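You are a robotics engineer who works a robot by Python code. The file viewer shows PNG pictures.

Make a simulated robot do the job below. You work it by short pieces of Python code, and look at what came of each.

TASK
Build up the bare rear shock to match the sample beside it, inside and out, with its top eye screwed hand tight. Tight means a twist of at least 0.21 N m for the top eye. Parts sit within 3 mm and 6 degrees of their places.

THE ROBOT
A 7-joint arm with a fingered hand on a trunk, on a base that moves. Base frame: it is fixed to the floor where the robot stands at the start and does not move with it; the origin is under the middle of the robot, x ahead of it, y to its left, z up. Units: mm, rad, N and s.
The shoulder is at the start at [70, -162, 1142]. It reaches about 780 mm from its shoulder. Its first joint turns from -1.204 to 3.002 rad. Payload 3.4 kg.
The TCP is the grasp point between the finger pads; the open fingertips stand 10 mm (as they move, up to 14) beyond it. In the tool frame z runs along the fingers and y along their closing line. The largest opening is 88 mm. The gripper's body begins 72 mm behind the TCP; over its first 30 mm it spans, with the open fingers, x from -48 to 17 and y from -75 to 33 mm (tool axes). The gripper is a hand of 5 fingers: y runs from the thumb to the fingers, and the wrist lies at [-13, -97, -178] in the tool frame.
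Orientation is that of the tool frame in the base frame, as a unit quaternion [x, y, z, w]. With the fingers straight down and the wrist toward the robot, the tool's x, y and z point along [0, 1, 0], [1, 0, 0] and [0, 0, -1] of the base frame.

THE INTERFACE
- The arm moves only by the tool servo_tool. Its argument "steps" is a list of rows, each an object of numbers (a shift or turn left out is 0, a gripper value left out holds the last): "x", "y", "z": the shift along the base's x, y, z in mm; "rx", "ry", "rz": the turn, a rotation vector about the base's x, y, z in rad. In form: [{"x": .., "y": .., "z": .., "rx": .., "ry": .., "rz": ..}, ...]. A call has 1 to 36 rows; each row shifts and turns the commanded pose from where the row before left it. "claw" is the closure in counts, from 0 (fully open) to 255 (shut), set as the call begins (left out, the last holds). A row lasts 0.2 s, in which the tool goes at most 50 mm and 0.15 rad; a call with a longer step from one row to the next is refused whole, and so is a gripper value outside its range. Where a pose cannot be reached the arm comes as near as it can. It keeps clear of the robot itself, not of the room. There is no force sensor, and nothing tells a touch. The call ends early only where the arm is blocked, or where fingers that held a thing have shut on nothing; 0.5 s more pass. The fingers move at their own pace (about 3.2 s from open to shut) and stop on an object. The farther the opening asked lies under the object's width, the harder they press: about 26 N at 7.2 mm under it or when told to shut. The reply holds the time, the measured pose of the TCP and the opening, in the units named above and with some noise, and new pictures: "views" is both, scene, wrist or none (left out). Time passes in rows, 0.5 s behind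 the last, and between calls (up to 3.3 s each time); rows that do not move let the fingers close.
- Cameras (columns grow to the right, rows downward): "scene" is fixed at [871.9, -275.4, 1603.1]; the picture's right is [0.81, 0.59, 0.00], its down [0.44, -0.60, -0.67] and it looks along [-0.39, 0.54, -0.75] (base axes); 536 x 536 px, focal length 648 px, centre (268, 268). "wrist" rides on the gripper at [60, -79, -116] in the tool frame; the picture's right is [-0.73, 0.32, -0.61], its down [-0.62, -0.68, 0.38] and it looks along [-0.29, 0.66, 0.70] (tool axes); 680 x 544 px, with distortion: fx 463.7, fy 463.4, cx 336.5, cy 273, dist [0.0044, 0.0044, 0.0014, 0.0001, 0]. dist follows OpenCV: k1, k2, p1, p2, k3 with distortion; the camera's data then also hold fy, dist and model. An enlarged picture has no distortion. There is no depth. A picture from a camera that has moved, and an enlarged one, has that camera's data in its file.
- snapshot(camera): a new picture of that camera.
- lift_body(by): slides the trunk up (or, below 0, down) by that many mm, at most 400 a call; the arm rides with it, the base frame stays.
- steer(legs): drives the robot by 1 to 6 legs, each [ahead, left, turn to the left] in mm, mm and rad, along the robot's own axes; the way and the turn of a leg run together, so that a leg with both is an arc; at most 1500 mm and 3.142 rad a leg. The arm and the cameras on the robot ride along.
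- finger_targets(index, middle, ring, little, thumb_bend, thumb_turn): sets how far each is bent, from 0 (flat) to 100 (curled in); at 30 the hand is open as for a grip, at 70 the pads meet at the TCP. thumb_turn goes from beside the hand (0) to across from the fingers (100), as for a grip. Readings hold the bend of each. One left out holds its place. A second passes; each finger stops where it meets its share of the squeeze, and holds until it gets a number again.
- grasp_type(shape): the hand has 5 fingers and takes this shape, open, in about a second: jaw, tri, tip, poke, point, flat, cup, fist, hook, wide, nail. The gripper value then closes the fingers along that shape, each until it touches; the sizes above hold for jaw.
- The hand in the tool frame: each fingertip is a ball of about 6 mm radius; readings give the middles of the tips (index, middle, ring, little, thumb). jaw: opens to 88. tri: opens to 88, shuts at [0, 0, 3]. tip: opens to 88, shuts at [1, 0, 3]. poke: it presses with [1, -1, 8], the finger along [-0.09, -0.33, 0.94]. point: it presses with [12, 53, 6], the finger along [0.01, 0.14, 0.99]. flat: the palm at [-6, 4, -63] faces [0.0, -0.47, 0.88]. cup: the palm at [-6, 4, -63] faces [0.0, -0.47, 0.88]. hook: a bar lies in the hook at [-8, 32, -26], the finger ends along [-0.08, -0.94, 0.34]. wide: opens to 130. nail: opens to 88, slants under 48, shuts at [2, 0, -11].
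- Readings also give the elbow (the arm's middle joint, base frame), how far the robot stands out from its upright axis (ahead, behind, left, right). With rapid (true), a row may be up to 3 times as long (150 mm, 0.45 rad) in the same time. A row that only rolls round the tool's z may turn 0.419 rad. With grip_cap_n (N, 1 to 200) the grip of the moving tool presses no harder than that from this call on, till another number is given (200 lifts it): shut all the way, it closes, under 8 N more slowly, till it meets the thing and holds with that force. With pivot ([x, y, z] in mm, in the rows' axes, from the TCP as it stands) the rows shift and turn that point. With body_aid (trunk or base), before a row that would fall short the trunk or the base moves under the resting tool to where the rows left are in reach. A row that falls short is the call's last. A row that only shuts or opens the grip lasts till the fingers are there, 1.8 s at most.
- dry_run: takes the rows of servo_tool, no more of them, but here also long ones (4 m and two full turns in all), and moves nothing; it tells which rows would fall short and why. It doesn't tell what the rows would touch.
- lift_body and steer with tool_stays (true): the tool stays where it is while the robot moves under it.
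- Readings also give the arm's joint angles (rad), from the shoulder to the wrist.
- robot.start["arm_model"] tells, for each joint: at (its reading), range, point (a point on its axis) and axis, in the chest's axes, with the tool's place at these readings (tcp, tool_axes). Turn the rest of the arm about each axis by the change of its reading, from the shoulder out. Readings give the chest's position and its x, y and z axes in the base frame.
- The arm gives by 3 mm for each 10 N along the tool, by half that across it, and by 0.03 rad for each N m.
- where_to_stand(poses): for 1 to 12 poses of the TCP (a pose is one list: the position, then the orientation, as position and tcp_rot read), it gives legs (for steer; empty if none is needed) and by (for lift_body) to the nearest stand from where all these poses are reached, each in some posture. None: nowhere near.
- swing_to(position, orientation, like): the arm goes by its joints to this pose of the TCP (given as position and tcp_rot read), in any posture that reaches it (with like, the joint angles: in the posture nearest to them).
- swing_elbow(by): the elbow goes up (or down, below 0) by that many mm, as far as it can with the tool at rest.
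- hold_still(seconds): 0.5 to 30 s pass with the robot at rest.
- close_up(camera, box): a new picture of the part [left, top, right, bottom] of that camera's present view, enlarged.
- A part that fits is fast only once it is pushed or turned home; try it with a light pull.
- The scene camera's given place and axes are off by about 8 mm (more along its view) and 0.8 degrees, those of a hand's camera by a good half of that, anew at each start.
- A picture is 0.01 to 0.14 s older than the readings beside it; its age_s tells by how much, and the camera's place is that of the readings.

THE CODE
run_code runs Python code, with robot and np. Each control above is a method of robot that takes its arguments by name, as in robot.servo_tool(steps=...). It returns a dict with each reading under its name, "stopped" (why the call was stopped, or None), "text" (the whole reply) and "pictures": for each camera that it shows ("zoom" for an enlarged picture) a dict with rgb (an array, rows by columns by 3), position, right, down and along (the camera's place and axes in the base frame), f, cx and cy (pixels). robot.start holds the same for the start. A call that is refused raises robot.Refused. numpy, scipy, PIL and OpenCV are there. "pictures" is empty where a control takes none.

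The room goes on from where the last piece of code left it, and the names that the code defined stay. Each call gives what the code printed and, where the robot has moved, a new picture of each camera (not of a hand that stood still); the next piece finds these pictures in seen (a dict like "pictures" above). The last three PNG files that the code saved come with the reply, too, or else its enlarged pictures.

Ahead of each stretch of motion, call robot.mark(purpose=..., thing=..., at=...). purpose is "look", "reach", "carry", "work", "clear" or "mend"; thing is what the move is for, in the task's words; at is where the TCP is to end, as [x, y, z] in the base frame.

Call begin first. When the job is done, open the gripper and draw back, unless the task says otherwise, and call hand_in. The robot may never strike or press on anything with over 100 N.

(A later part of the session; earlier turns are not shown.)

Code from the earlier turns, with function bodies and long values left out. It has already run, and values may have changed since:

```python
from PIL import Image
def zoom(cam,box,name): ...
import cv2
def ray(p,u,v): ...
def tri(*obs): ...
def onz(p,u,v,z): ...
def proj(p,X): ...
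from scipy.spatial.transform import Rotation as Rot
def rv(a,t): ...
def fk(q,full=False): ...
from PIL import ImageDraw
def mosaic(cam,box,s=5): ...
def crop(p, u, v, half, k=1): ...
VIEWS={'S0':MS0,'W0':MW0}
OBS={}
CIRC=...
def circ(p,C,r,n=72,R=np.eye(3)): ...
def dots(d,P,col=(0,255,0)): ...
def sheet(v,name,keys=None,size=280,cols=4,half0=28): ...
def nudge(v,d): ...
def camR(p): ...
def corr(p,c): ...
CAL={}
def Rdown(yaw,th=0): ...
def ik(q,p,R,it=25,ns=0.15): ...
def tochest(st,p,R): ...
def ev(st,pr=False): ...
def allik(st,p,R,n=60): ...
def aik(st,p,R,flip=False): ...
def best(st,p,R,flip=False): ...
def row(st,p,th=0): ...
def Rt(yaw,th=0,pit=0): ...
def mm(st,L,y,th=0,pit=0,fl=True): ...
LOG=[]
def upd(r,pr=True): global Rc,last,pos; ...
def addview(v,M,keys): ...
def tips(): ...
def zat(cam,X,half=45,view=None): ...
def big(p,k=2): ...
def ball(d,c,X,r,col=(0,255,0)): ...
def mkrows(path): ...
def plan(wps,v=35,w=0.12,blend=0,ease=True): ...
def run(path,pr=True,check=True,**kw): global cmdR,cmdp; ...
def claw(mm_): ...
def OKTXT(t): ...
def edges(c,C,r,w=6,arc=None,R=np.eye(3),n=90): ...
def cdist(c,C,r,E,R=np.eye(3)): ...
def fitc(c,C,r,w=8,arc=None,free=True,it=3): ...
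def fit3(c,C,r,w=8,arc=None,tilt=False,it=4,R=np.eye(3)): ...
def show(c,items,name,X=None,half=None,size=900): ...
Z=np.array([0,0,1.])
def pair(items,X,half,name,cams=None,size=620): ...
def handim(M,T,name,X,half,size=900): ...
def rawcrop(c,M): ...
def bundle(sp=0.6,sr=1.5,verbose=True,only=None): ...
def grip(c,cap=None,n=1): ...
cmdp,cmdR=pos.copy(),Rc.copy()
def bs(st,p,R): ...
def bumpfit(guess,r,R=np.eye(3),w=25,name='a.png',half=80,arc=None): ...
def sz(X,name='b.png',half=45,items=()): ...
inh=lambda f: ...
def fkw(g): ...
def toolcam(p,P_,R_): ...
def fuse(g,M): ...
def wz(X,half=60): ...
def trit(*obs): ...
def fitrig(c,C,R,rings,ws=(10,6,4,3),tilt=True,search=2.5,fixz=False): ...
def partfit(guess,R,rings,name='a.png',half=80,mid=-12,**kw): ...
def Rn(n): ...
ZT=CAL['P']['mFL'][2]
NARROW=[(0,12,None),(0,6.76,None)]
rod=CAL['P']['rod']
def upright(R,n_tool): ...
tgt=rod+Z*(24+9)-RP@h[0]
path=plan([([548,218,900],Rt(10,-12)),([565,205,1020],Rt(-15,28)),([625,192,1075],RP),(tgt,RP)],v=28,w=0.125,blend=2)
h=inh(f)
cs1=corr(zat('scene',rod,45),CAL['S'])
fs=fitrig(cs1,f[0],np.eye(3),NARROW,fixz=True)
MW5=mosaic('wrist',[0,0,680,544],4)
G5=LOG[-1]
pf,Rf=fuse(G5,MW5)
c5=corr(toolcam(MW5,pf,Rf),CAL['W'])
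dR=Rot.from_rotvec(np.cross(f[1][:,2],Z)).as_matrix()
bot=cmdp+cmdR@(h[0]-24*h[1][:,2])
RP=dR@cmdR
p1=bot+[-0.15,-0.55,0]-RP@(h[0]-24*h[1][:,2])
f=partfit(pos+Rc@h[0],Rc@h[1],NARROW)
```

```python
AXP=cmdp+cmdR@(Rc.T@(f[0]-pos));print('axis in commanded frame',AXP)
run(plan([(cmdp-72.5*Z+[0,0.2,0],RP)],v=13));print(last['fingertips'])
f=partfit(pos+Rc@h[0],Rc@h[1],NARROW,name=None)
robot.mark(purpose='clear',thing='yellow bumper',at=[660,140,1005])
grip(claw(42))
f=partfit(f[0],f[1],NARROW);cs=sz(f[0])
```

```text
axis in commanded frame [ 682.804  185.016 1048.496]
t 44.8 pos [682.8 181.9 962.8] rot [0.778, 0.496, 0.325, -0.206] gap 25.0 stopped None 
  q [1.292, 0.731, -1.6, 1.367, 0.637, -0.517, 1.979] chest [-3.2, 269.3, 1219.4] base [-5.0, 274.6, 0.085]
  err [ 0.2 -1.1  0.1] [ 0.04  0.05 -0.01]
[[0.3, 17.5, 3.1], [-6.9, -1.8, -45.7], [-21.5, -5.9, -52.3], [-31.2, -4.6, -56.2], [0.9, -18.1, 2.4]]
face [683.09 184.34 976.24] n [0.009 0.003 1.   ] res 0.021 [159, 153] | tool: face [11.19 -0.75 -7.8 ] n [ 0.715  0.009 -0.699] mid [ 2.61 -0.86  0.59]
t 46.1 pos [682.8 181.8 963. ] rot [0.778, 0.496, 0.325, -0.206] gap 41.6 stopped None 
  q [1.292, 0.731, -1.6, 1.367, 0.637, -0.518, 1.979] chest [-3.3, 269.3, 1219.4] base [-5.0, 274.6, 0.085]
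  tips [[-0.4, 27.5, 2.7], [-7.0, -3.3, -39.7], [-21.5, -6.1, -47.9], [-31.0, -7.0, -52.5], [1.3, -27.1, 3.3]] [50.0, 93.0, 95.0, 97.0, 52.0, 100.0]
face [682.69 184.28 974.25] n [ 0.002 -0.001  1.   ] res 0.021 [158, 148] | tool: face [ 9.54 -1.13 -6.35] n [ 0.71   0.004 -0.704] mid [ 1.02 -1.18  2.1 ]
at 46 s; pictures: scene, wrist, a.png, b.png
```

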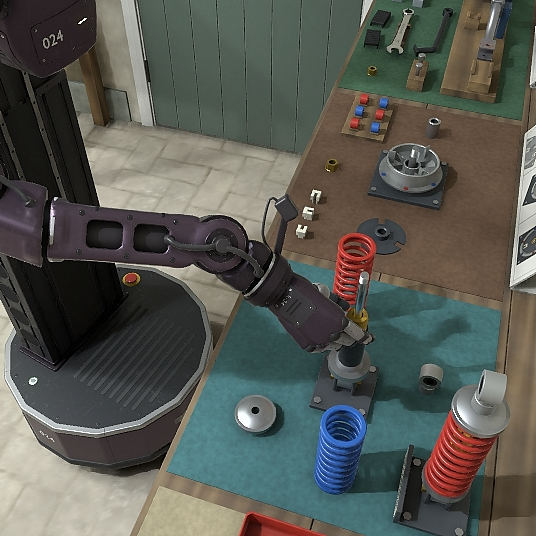

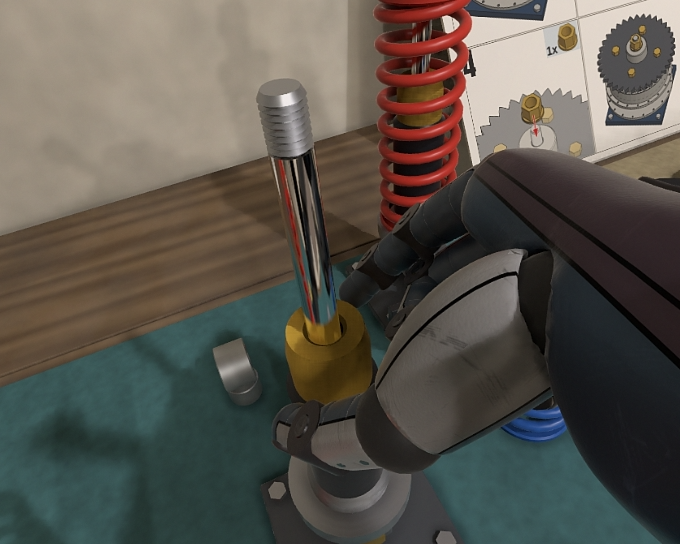

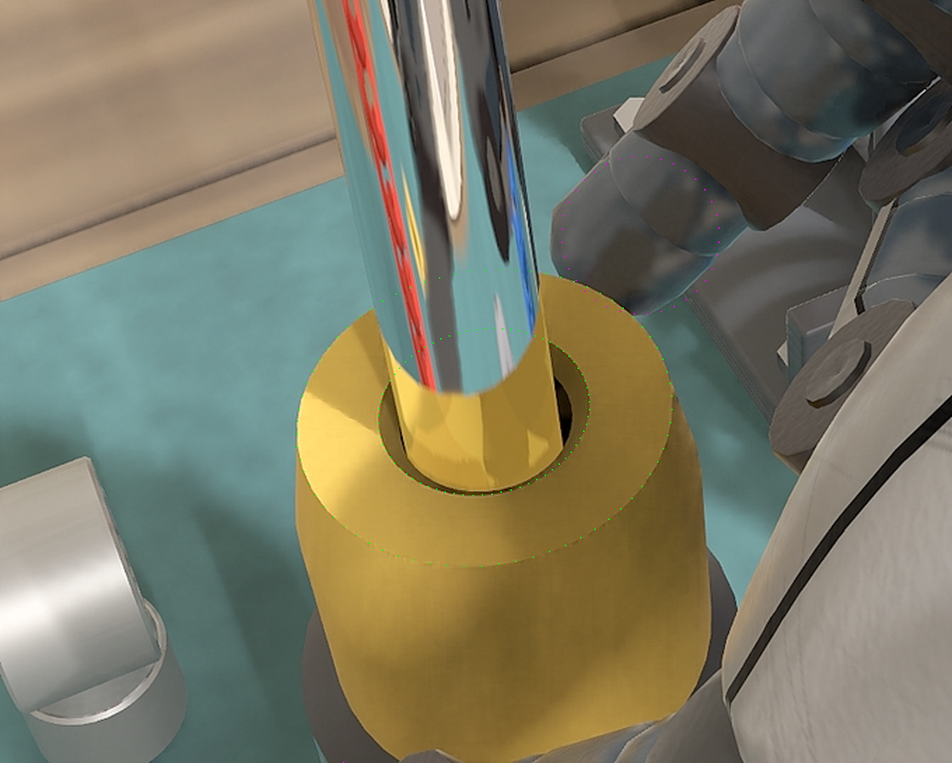

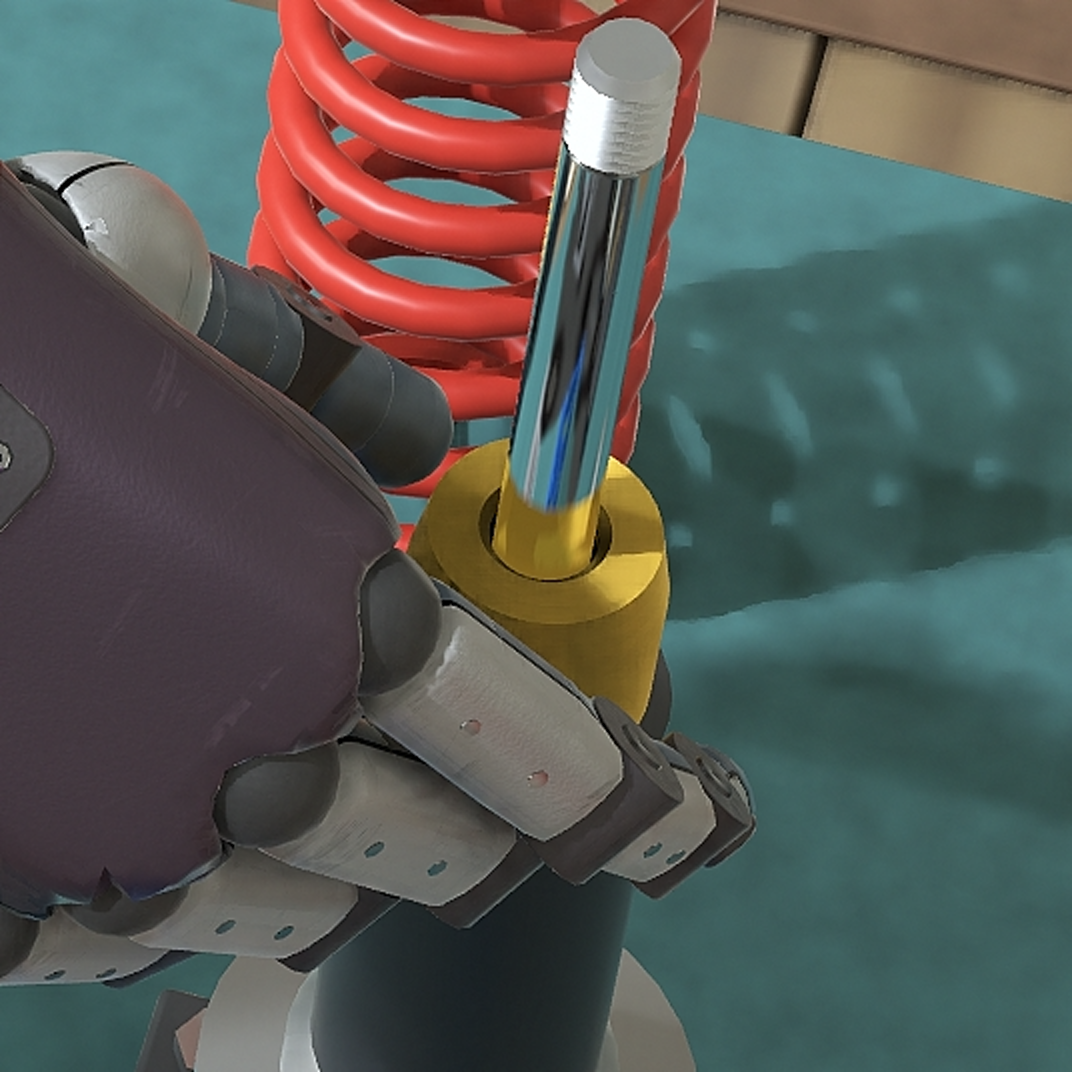

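```python
MW6=mosaic('wrist',[0,0,680,544],4);G6=LOG[-1]
M=toolcam(MW6,*fuse(G6,MW6));addview('W6',M,['rod','boFL','boFR']);CIRC['rod']=(1048.3,[3.75])
sheet('W6','c.png',cols=3,half0=55)
a=zoom('wrist',[345,20,505,180],'a');b=zoom('wrist',[225,65,345,165],'b')
```

```text
a (545, 680, 3) {'position': array([ 594.8,  179. , 1087.5]), 'right': array([-0.106, -0.991, -0.087]), 'down': array([-0.687,  0.136, -0.714]), 'along': array([ 0.719, -0.016, -0.695]), 'f': 1578.1, 'cx': 38.8, 'cy': 862.2, 'age_s': 0.035}
b (545, 680, 3) {'position': array([ 594.8,  179. , 1087.5]), 'right': array([-0.106, -0.991, -0.087]), 'down': array([-0.687,  0.136, -0.714]), 'along': array([ 0.719, -0.016, -0.695]), 'f': 2523.7, 'cx': 620.2, 'cy': 1133.8, 'age_s': 0.035}
at 46 s; pictures: c.png, a.png, b.png
```

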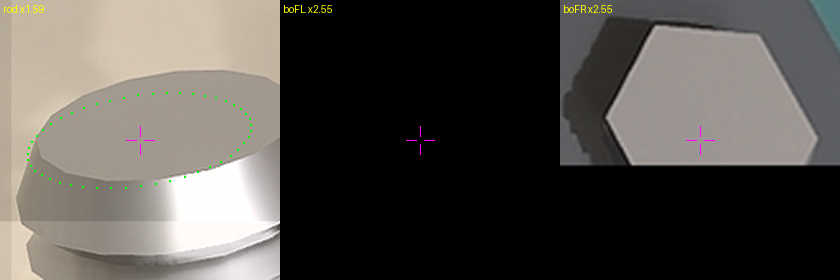

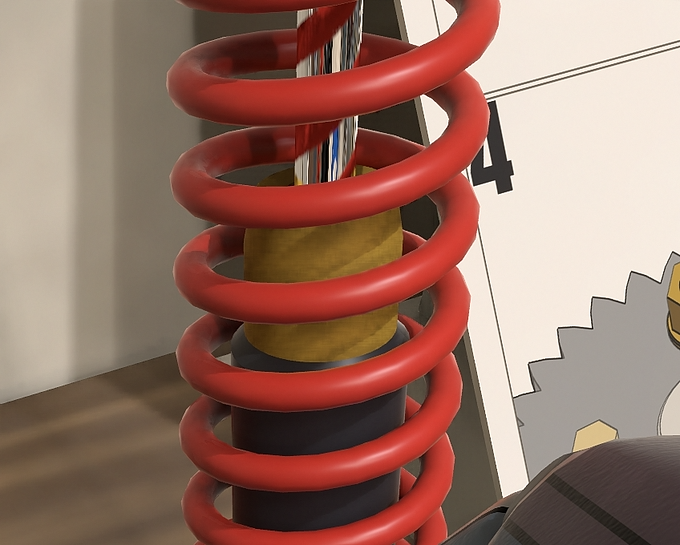

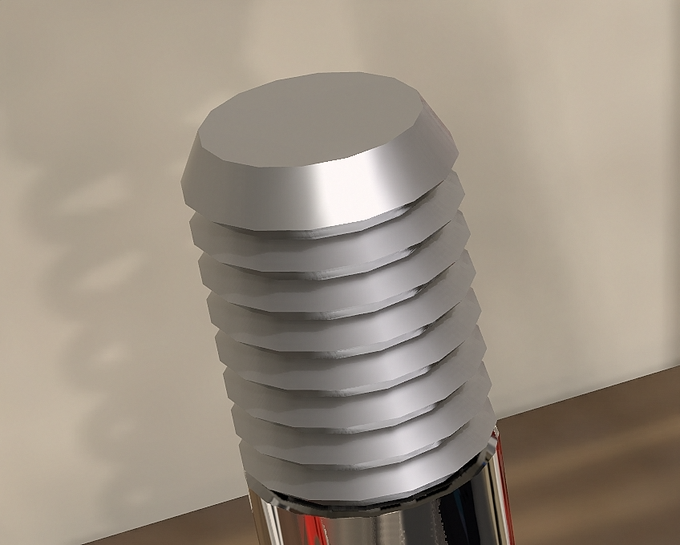

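```python
OBS['W6'].pop('boFL');nudge('W6',dict(rod=(23,-15,1.59),boFR=(12,-12,2.55)))
c6=corr(VIEWS['W6'],CAL['W']);ff=fitrig(c6,onz(c6,*OBS['W6']['rod'],1048.3),np.eye(3),[(0,4.08,None)],tilt=False,search=0.6,fixz=True);print(ff[0],ff[2:]);OBS['W6']['rod']=proj(c6,ff[0])[0]
OBS['W6']['boBL']=np.array([277.2,490.2])*4
sheet('W6','c.png',cols=3,half0=55)
spr=CAL['P']['spr']
def red(c):
    a=c['rgb'].astype(np.float32);return ((a[...,0]>1.6*a[...,1])&(a[...,0]>1.6*a[...,2])&(a[...,0]>50)).astype(np.float32)
def teal(c):
    a=c['rgb'].astype(np.float32);return ((a[...,1]>1.1*a[...,0])).astype(np.float32)
cams=[CAL['cams'][v] for v in('S0','W0','W2','W3')];ms=[teal(c) for c in cams]
def helix(pitch,ph,hand,rm=23):
    z=np.linspace(ZT+5,spr[2]-5,700);a=np.radians(ph)+hand*2*np.pi*(z-(spr[2]-15))/pitch
    return np.c_[spr[0]+rm*np.cos(a),spr[1]+rm*np.sin(a),z]
def cost(X):
    s=0
    for c,m in zip(cams,ms):
        for dz in(-3.3,0,3.3):
            P=proj(c,X+dz*Z).astype(int);ok=(P[:,1]>=0)&(P[:,1]<m.shape[0]);s+=m[P[ok,1],P[ok,0]].sum()
    return s
res=sorted((cost(helix(p_,ph,hd)),round(p_,2),ph,hd) for p_ in np.arange(13,18,0.1) for ph in range(0,360,10) for hd in(1,-1))
print(res[:12])
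X=helix(*res[0][1:]);im=Image.new('RGB',(1400,700))
for i,c in enumerate((cams[1],cams[2])):
    u,v=proj(c,spr-45*Z)[0];hh=62*c['f']/((spr-45*Z-c['position'])@c['along']);q=crop(c,u,v,hh,350/hh);I=Image.fromarray(q['rgb']);d=ImageDraw.Draw(I);dots(d,proj(q,X))
    for dz,r_ in((0,21.2),(0,25),(-1.5,26.5),(-5,26.5)):dots(d,circ(q,spr+dz*Z,r_),(0,255,255))
    im.paste(I,(700*i,0))
im.save('a.png')
for c in cams[:2]:print(fitc(c,rod-173*Z,28,w=10,arc=(30,200)),fitc(c,rod-173*Z,18.7,w=6,arc=(30,170)))
pair([(rod-173*Z,28),(rod-173*Z,18.7),(rod-167*Z,18.7),(rod-164*Z,16)],rod-170*Z,40,'b.png',cams[:2])
```

```text
[ 683.611  184.982 1048.298] (0.0731458553844977, [179])
[(np.float32(451.0), np.float64(16.0), 10, 1), (np.float32(454.0), np.float64(15.8), 20, 1), (np.float32(454.0), np.float64(15.9), 20, 1), (np.float32(459.0), np.float64(16.0), 20, 1), (np.float32(461.0), np.float64(16.1), 10, 1), (np.float32(462.0), np.float64(15.8), 30, 1), (np.float32(464.0), np.float64(16.1), 0, 1), (np.float32(468.0), np.float64(15.7), 30, 1), (np.float32(471.0), np.float64(15.9), 30, 1), (np.float32(474.0), np.float64(15.7), 40, 1), (np.float32(478.0), np.float64(15.9), 10, 1), (np.float32(481.0), np.float64(16.0), 0, 1)]
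(array([683.501, 183.968, 875.322]), np.float64(27.84014081678189), 0.040298218662403684, 42) (array([682.477, 188.233, 875.322]), np.float64(21.077302915276167), 0.279008573153968, 21)
(array([679.884, 185.959, 875.322]), np.float64(27.778457111182632), 0.04179314457135774, 42) (array([684.016, 186.92 , 875.322]), np.float64(19.93377021412581), 0.11739044543351085, 30)
at 46 s; pictures: c.png, a.png, b.png
```

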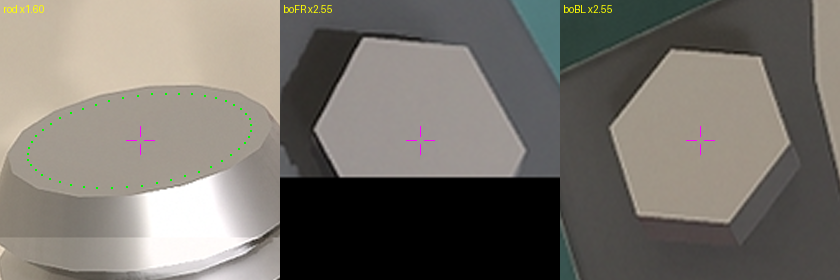

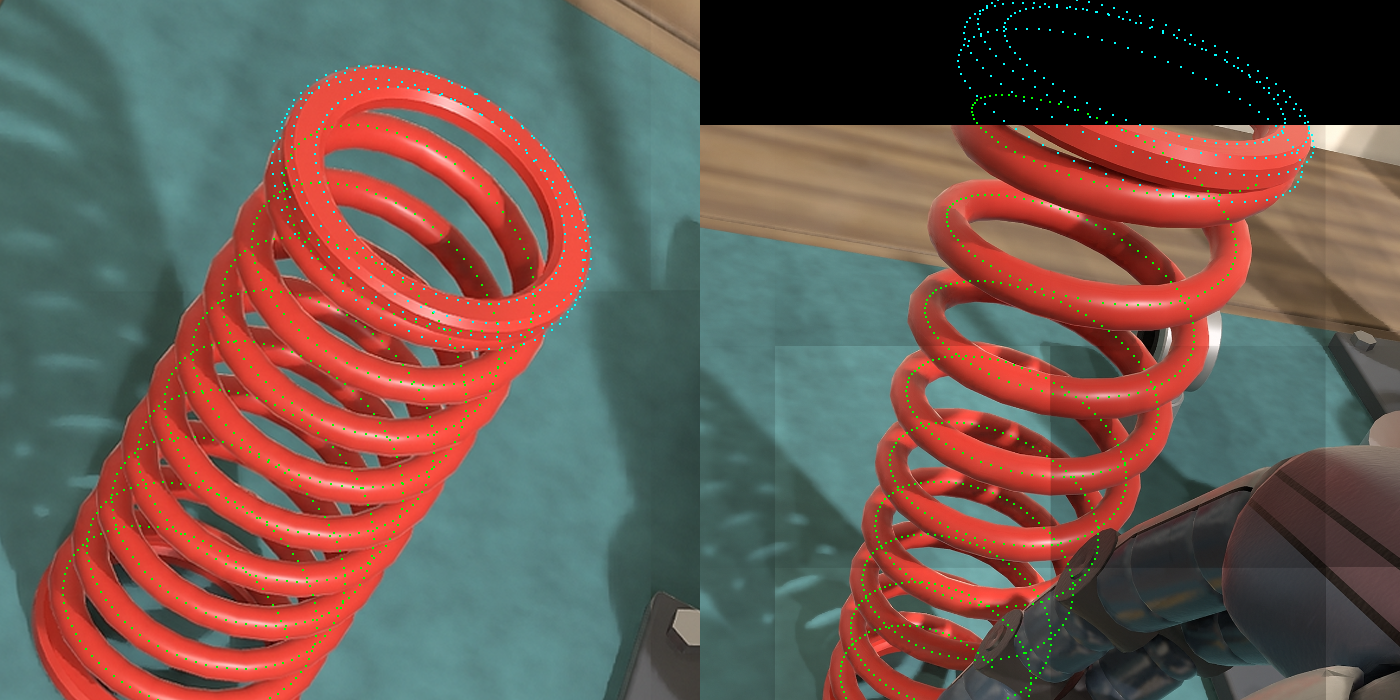

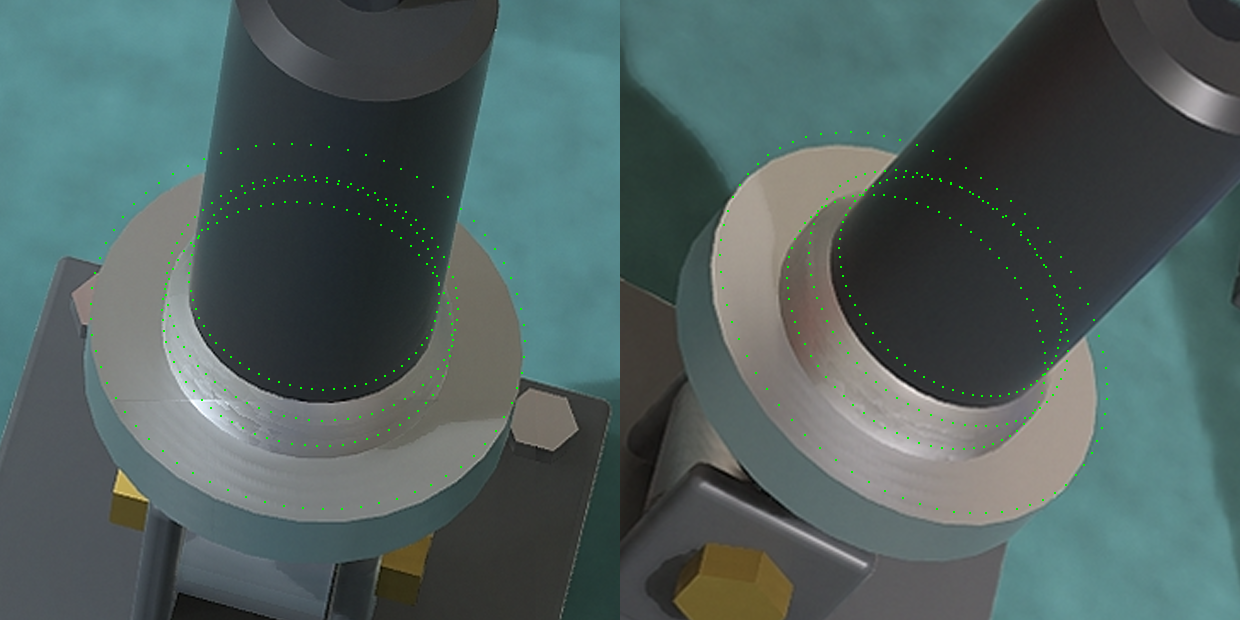

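```python
nudge('W6',dict(boBL=(0,-4,2.55)))
bundle(sp=0.45,sr=1.0,only=['rod','spr','cap','mFL'])
rod=CAL['P']['rod'];spr=CAL['P']['spr'];ZT=CAL['P']['mFL'][2]
RS=Rt(17)
robot.mark(purpose='reach',thing='red spring',at=list(map(float,spr-12*Z)))
path=plan([(cmdp-RP[:,2]*50,RP),([605,180,1015],Rt(-8,27)),([600,275,1005],Rt(12,5)),(spr+24*Z,RS)],v=28,w=0.125,blend=2)
print(len(path));run(path,claw=0)
upd(robot.grasp_type(shape='tri'));print(last['fingertips'])
for v in('S0','W0','W1'):
    c=CAL['cams'][v];print([fitc(c,spr,r_,w=3) for r_ in(21,25)])
SPR=[(0,21.0,None),(0,25,None)]
f=partfit(spr,np.eye(3),SPR,half=100,mid=-15,ws=(5,4,3,3))
```

```text
chi2 43.85578187646229 dof 99
S [ 4.769 -3.644  7.495 -7.815  4.378 -0.745] [1.33  1.157 1.108 1.119 1.339 1.001]
W [  0.207   3.341   1.519  -3.664 -11.122  -0.036] [0.344 0.384 0.625 0.994 0.785 1.136]
W0 [ 0.001 -0.164 -0.341  0.362 -0.285  1.037]
W1 [-0.023 -0.003 -0.302  0.169  0.221 -0.741]
W2 [ 0.051 -0.116  0.217 -0.229  0.309 -0.107]
W3 [-0.226 -0.028  0.336 -0.081 -0.466 -0.145]
W4 [ 0.146  0.672 -0.041 -0.209 -0.081  0.003]
W6 [-0.435  0.279 -0.073 -0.033  0.062 -0.063]
cap [609.   74.  824.3] [0.6 0.4 0.5] {'S0': 0.2, 'W0': 0.1, 'W1': 0.1, 'W3': 0.2}
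mFL [437.7 326.9 801.9] [0.5 0.4 0.5] {'S0': 0.1, 'W0': 0.1}
rod [ 682.8  185.6 1048.3] [0.6 0.4 0.5] {'S0': 0.4, 'W0': 0.2, 'W3': 0.5, 'W6': 1.4}
spr [615.6 302.5 952.1] [0.5 0.4 0.6] {'S0': 0.4, 'W0': 1.5, 'W1': 2.4, 'W3': 2.3}
13
t 49.1 pos [615.6 303.3 974.7] rot [0.594, 0.805, -0.002, 0.002] gap 81.7 stopped None 
  q [1.632, 0.368, -1.906, 1.391, 1.096, -0.876, 1.073] chest [-4.2, 270.8, 1218.8] base [-5.0, 274.6, 0.085]
  err [-0.   0.8 -1.4] [-0.32 -0.05  0.15]
t 50.2 pos [615.4 302.9 974.9] rot [0.594, 0.805, -0.001, 0.002] gap 78.3 stopped None 
  q [1.632, 0.368, -1.906, 1.395, 1.094, -0.876, 1.077] chest [-4.4, 270.5, 1218.8] base [-5.0, 274.6, 0.085]
[[6.7, 49.7, 1.8], [-8.4, 46.0, 2.7], [-21.5, -6.1, -47.9], [-31.0, -7.0, -52.5], [0.7, -49.7, 1.7]]
[(array([615.77 , 303.064, 952.059]), np.float64(20.718150811067204), 0.06226111847767157, 89), (array([615.787, 303.046, 952.059]), np.float64(24.802121499526894), 0.05812927146132196, 89)]
[(array([616.193, 302.706, 952.059]), np.float64(20.70107698063108), 0.06734643358136871, 83), (array([616.142, 302.671, 952.059]), np.float64(24.84366633400914), 0.06340356222029087, 86)]
[(array([616.241, 302.7  , 952.059]), np.float64(20.625212893657448), 0.06492875581350788, 82), (array([616.149, 302.661, 952.059]), np.float64(24.895791942020278), 0.0596664292771969, 86)]
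face [616.53 301.36 950.06] n [-0.     0.003  1.   ] res 0.036 [161, 173] | tool: face [-1.7   0.61 24.85] n [-0.001  0.001 -1.   ] mid [-1.68  0.59 39.85]
at 51 s; pictures: scene, wrist, a.png
```

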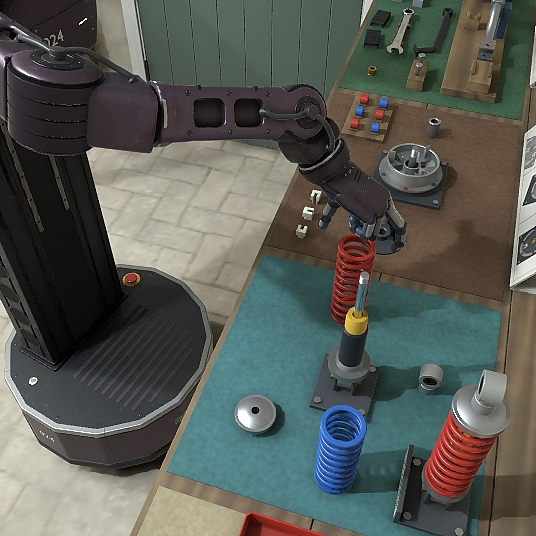

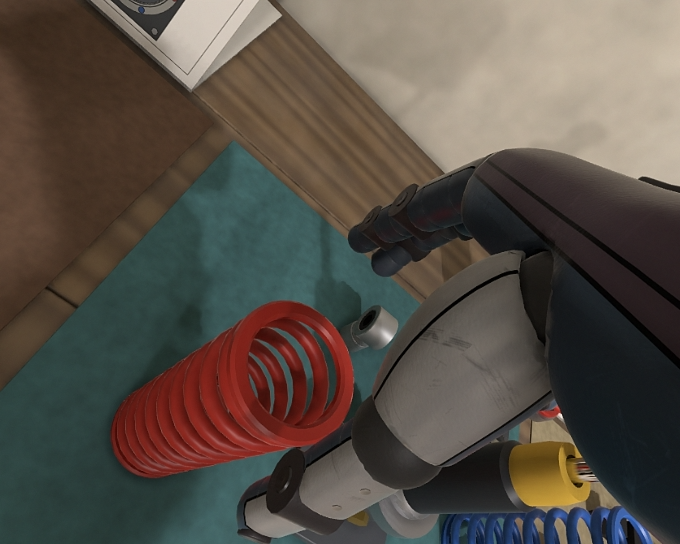

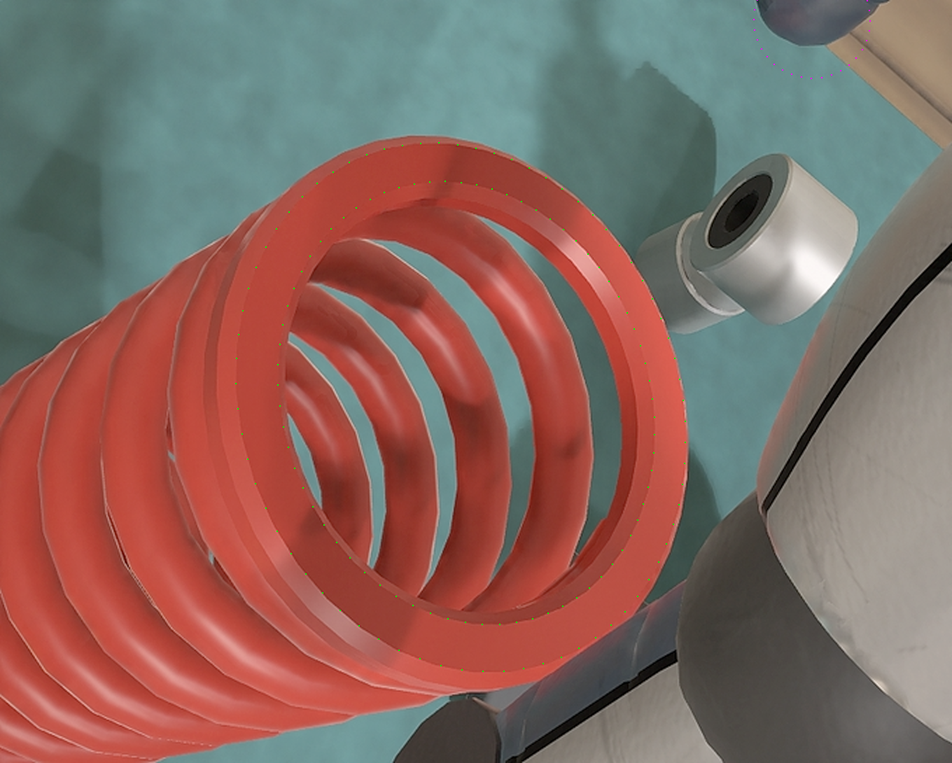

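```python
SPR=[(0,20.7,None),(0,24.85,None)];spr=np.array([616.0,302.8,951.9])
MW7=mosaic('wrist',[200,120,470,400],5);G7=LOG[-1]
run(plan([(spr+[0,-0.6,-11],RS)],v=12),claw=claw(68));print(last['fingertips'])
f=partfit(spr,np.eye(3),SPR,half=110,mid=-15,ws=(5,4,3,3),name=None)
grip(claw(40),12,2)
f=partfit(f[0],f[1],SPR,half=110,mid=-15,ws=(6,4,3,3));h=inh(f);cs=sz(pos-40*Z,half=70)
```

```text
t 58.3 pos [615.5 303.3 940. ] rot [0.594, 0.805, -0.001, 0.002] gap 68.8 stopped None 
  q [1.571, 0.349, -1.943, 1.354, 1.031, -0.819, 1.119] chest [-4.7, 270.4, 1219.0] base [-5.0, 274.6, 0.085]
  err [-0.5  1.1 -0.9] [-0.23 -0.12  0.15]
[[7.0, 39.8, 3.6], [-7.4, 40.0, 3.1], [-21.1, -6.2, -45.8], [-31.0, -7.0, -52.5], [-0.7, -41.0, 3.5]]
face [616.05 302.12 951.59] n [-0.001 -0.003  1.   ] res 0.071 [124, 119] | tool: face [ -1.34   0.19 -11.59] n [-0.007 -0.001 -1.   ] mid [-1.24  0.21  3.41]
t 60.7 pos [614.9 302.7 940.5] rot [0.593, 0.805, 0.001, 0.002] gap 41.7 stopped None 
  q [1.569, 0.351, -1.943, 1.358, 1.025, -0.819, 1.124] chest [-3.5, 270.2, 1219.5] base [-5.0, 274.6, 0.085]
  tips [[8.3, 26.7, 2.9], [-6.1, 26.9, 3.8], [-20.9, -5.3, -53.8], [-31.0, -5.1, -58.7], [-0.7, -28.3, 1.9]] [51.0, 51.0, 100.0, 100.0, 50.0, 100.0]
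face [612.84 301.21 954.1 ] n [ 0.017 -0.002  1.   ] res 0.081 [118, 114] | tool: face [ -0.84  -2.35 -13.6 ] n [-0.009  0.019 -1.   ] mid [-0.7  -2.64  1.39]
at 61 s; pictures: scene, wrist, a.png, b.png
```

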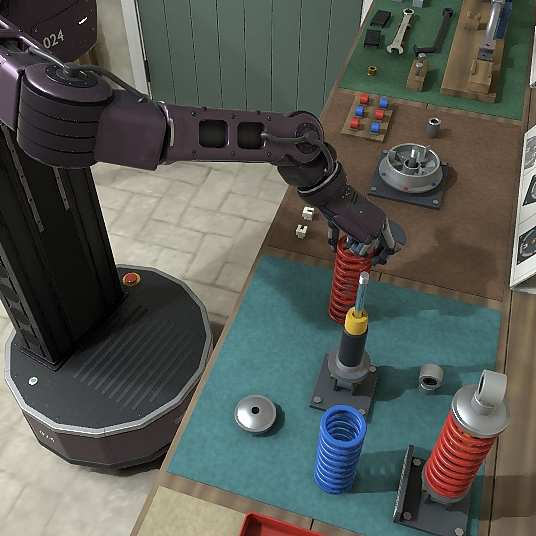

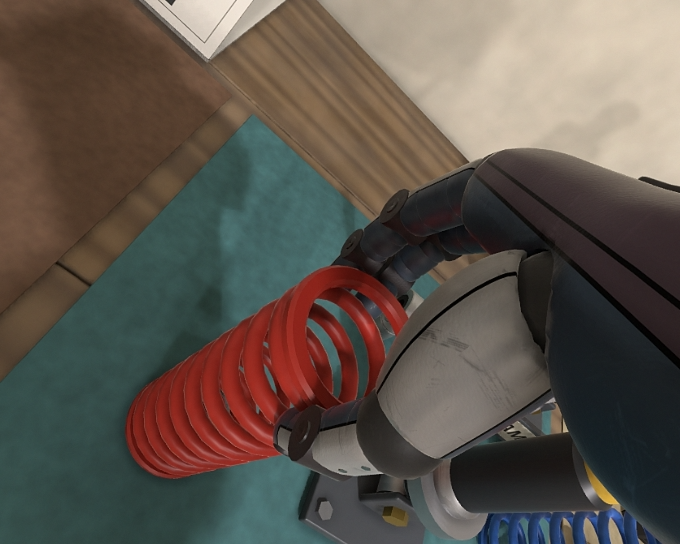

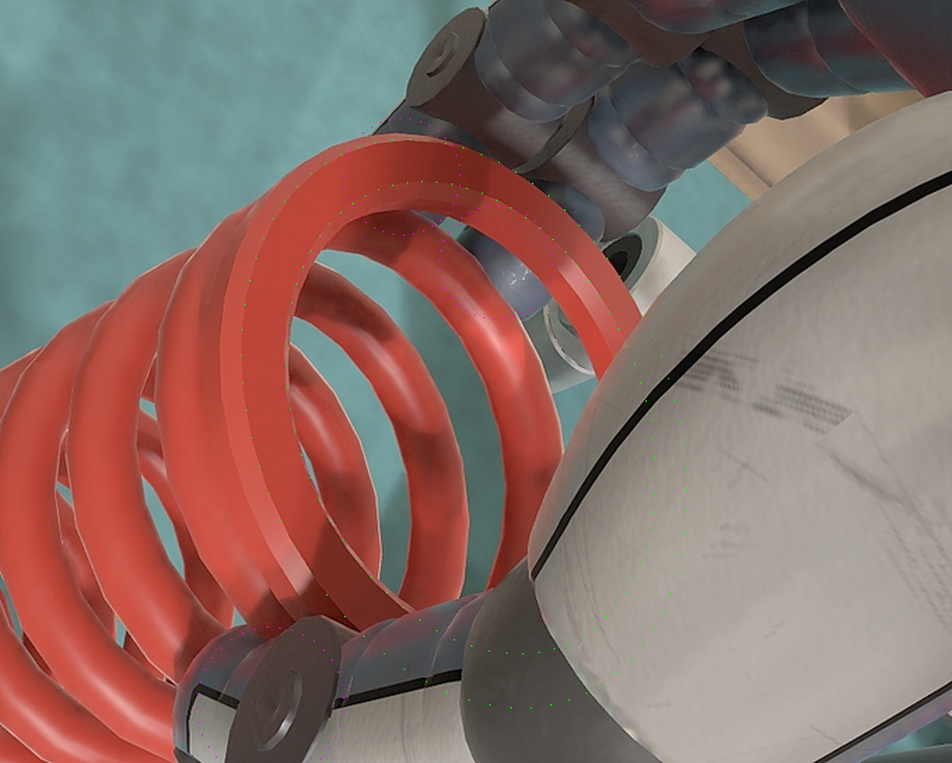

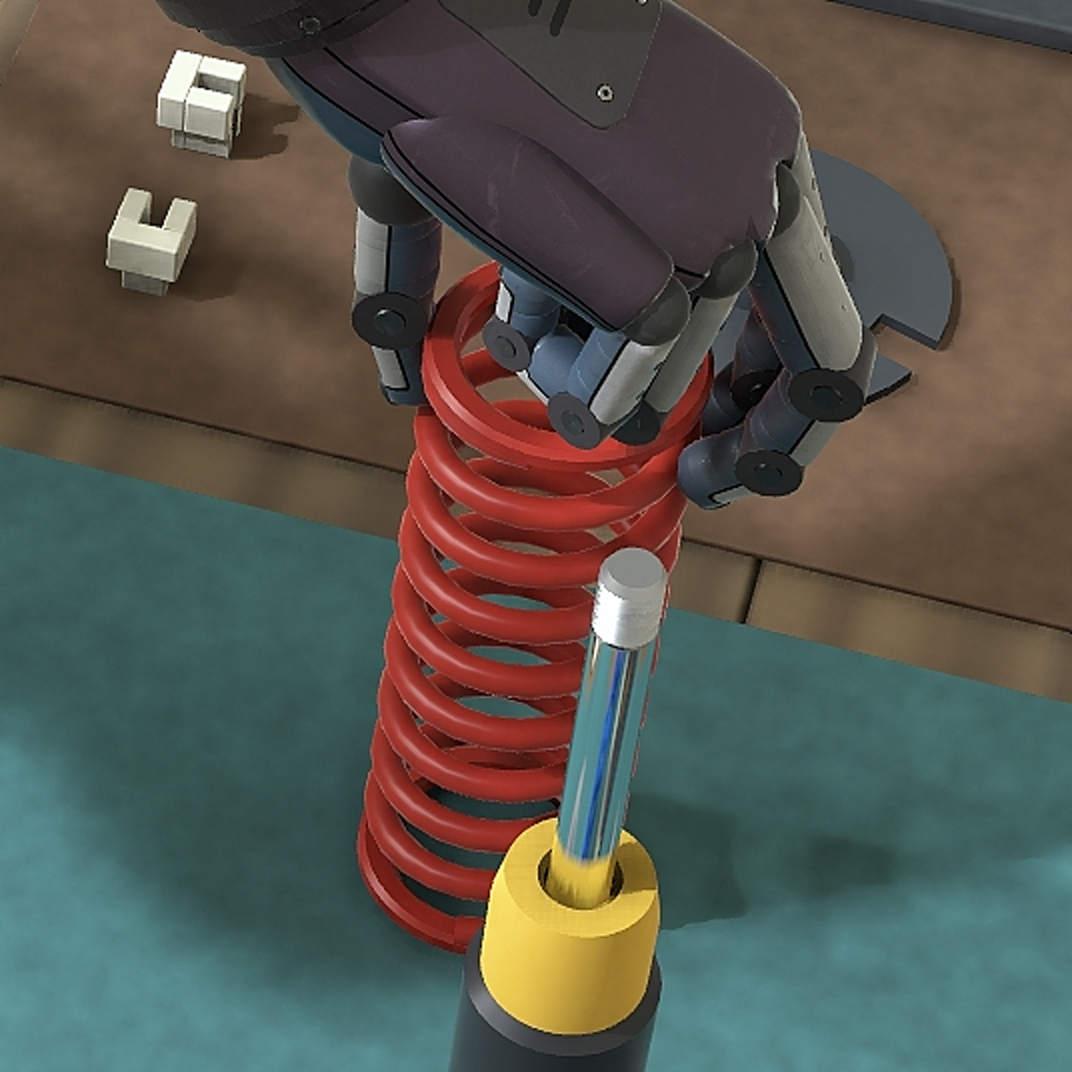

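```python
cs=sz(pos,'a.png',half=36)
c1_=corr(zat('scene',pos,45),CAL['S'])
ft=fitrig(c1_,spr,np.eye(3),[(0,20.7,(60,230)),(0,24.85,(60,230))],tilt=False,fixz=True,search=4,ws=(4,3,3));print(ft[0],ft[2:])
cw=wz(f[0],110)
print(tri((c1_,*proj(c1_,ft[0])[0]),(cw,*proj(cw,f[0])[0])))
cb_=corr(zat('scene',spr-150*Z,45),CAL['S'])
pair([(spr-148.3*Z,26.5),(spr-145*Z,26.5)],spr-145*Z,40,'b.png',(CAL['cams']['S0'],cb_))
```

```text
[614.174 302.876 951.9  ] (0.09335169314639202, [82, 82])
(array([614.4, 301.2, 953.1]), [0.6, 0.6])
at 61 s; pictures: a.png, b.png
```

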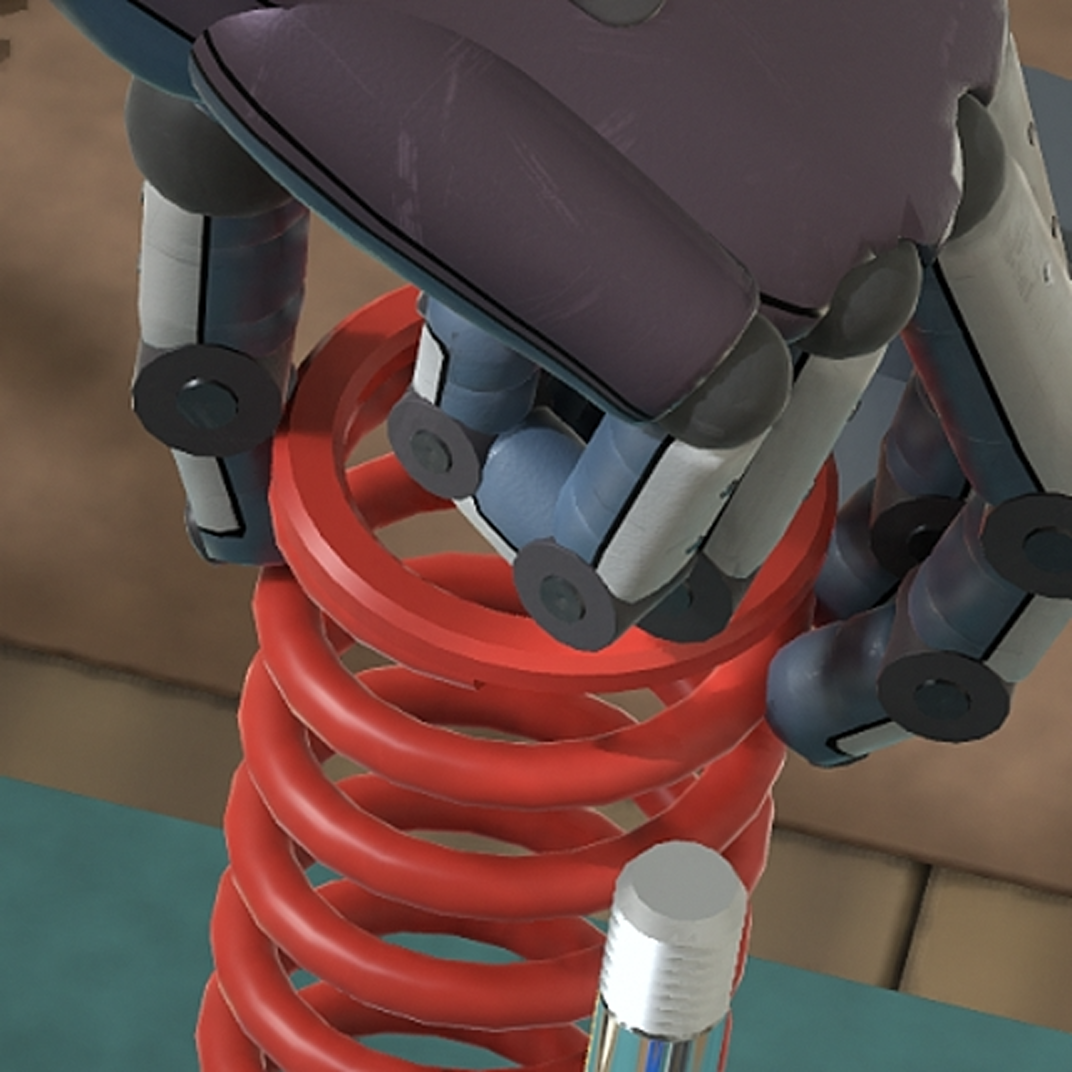

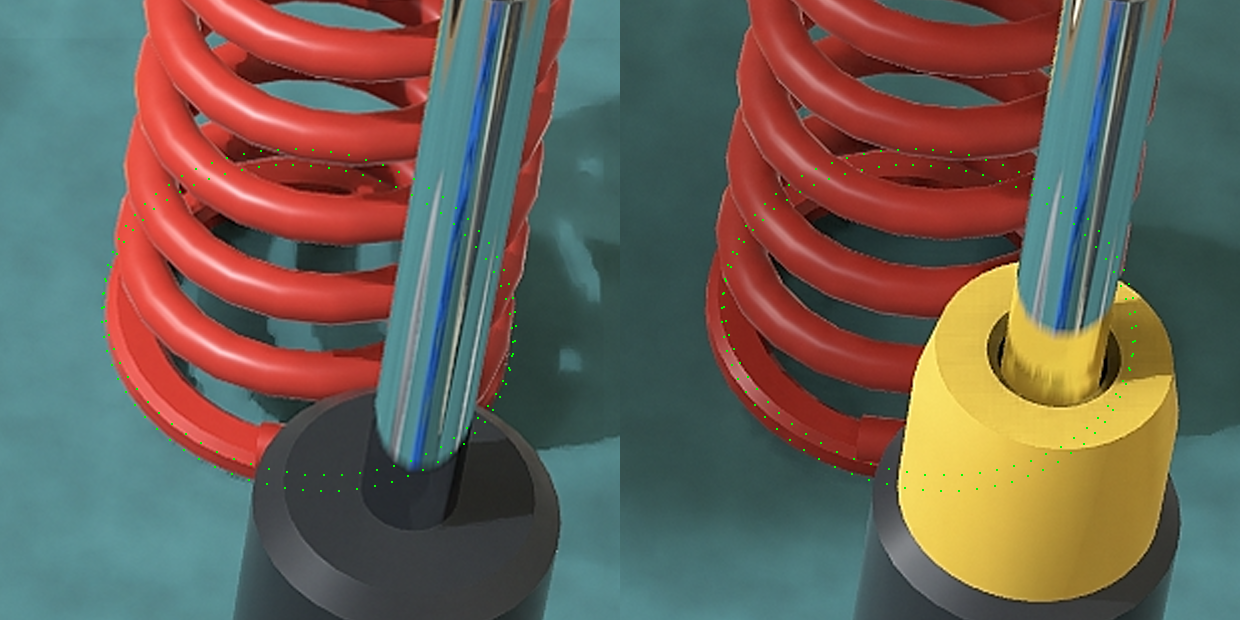

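```python
robot.mark(purpose='carry',thing='red spring',at=[float(rod[0]),float(rod[1]),1009.])
w0=robot.close_up(camera='wrist',box=[110,240,430,496])['pictures']['zoom']
run(plan([(cmdp+12*Z,RS)],v=6,ease=False));print(last['fingertips'])
w1=robot.close_up(camera='wrist',box=[110,240,430,496])['pictures']['zoom']
f=partfit(pos+Rc@h[0],Rc@h[1],SPR,half=110,mid=-15,ws=(6,4,3,3),name=None)
def cmp(a,b,name):
    A=cv2.cvtColor(a['rgb'],cv2.COLOR_RGB2GRAY);B_=cv2.cvtColor(b['rgb'],cv2.COLOR_RGB2GRAY)
    Image.fromarray(np.concatenate([b['rgb'],np.stack([red(a),red(b),red(b)],-1).astype(np.uint8)*255],1)).save(name)
cmp(w0,w1,'a.png');cs=sz(pos-60*Z,half=70)
```

```text
t 61.6 pos [615.  302.8 951.4] rot [0.593, 0.805, 0.001, 0.001] gap 41.0 stopped None 
  q [1.592, 0.36, -1.93, 1.377, 1.045, -0.838, 1.112] chest [-3.5, 270.1, 1219.5] base [-5.0, 274.6, 0.085]
  err [-1.   0.6 -1.5] [ 0.02 -0.16  0.25]
[[7.4, 25.9, 3.5], [-6.8, 24.7, 3.6], [-21.5, -3.8, -54.2], [-31.2, -4.9, -58.1], [0.0, -27.8, 3.0]]
face [611.89 302.17 962.87] n [0.04  0.036 0.999] res 0.095 [95, 114] | tool: face [  0.31  -3.13 -11.48] n [ 0.022  0.052 -0.998] mid [-0.01 -3.91  3.5 ]
at 62 s; pictures: scene, wrist, a.png, b.png
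```

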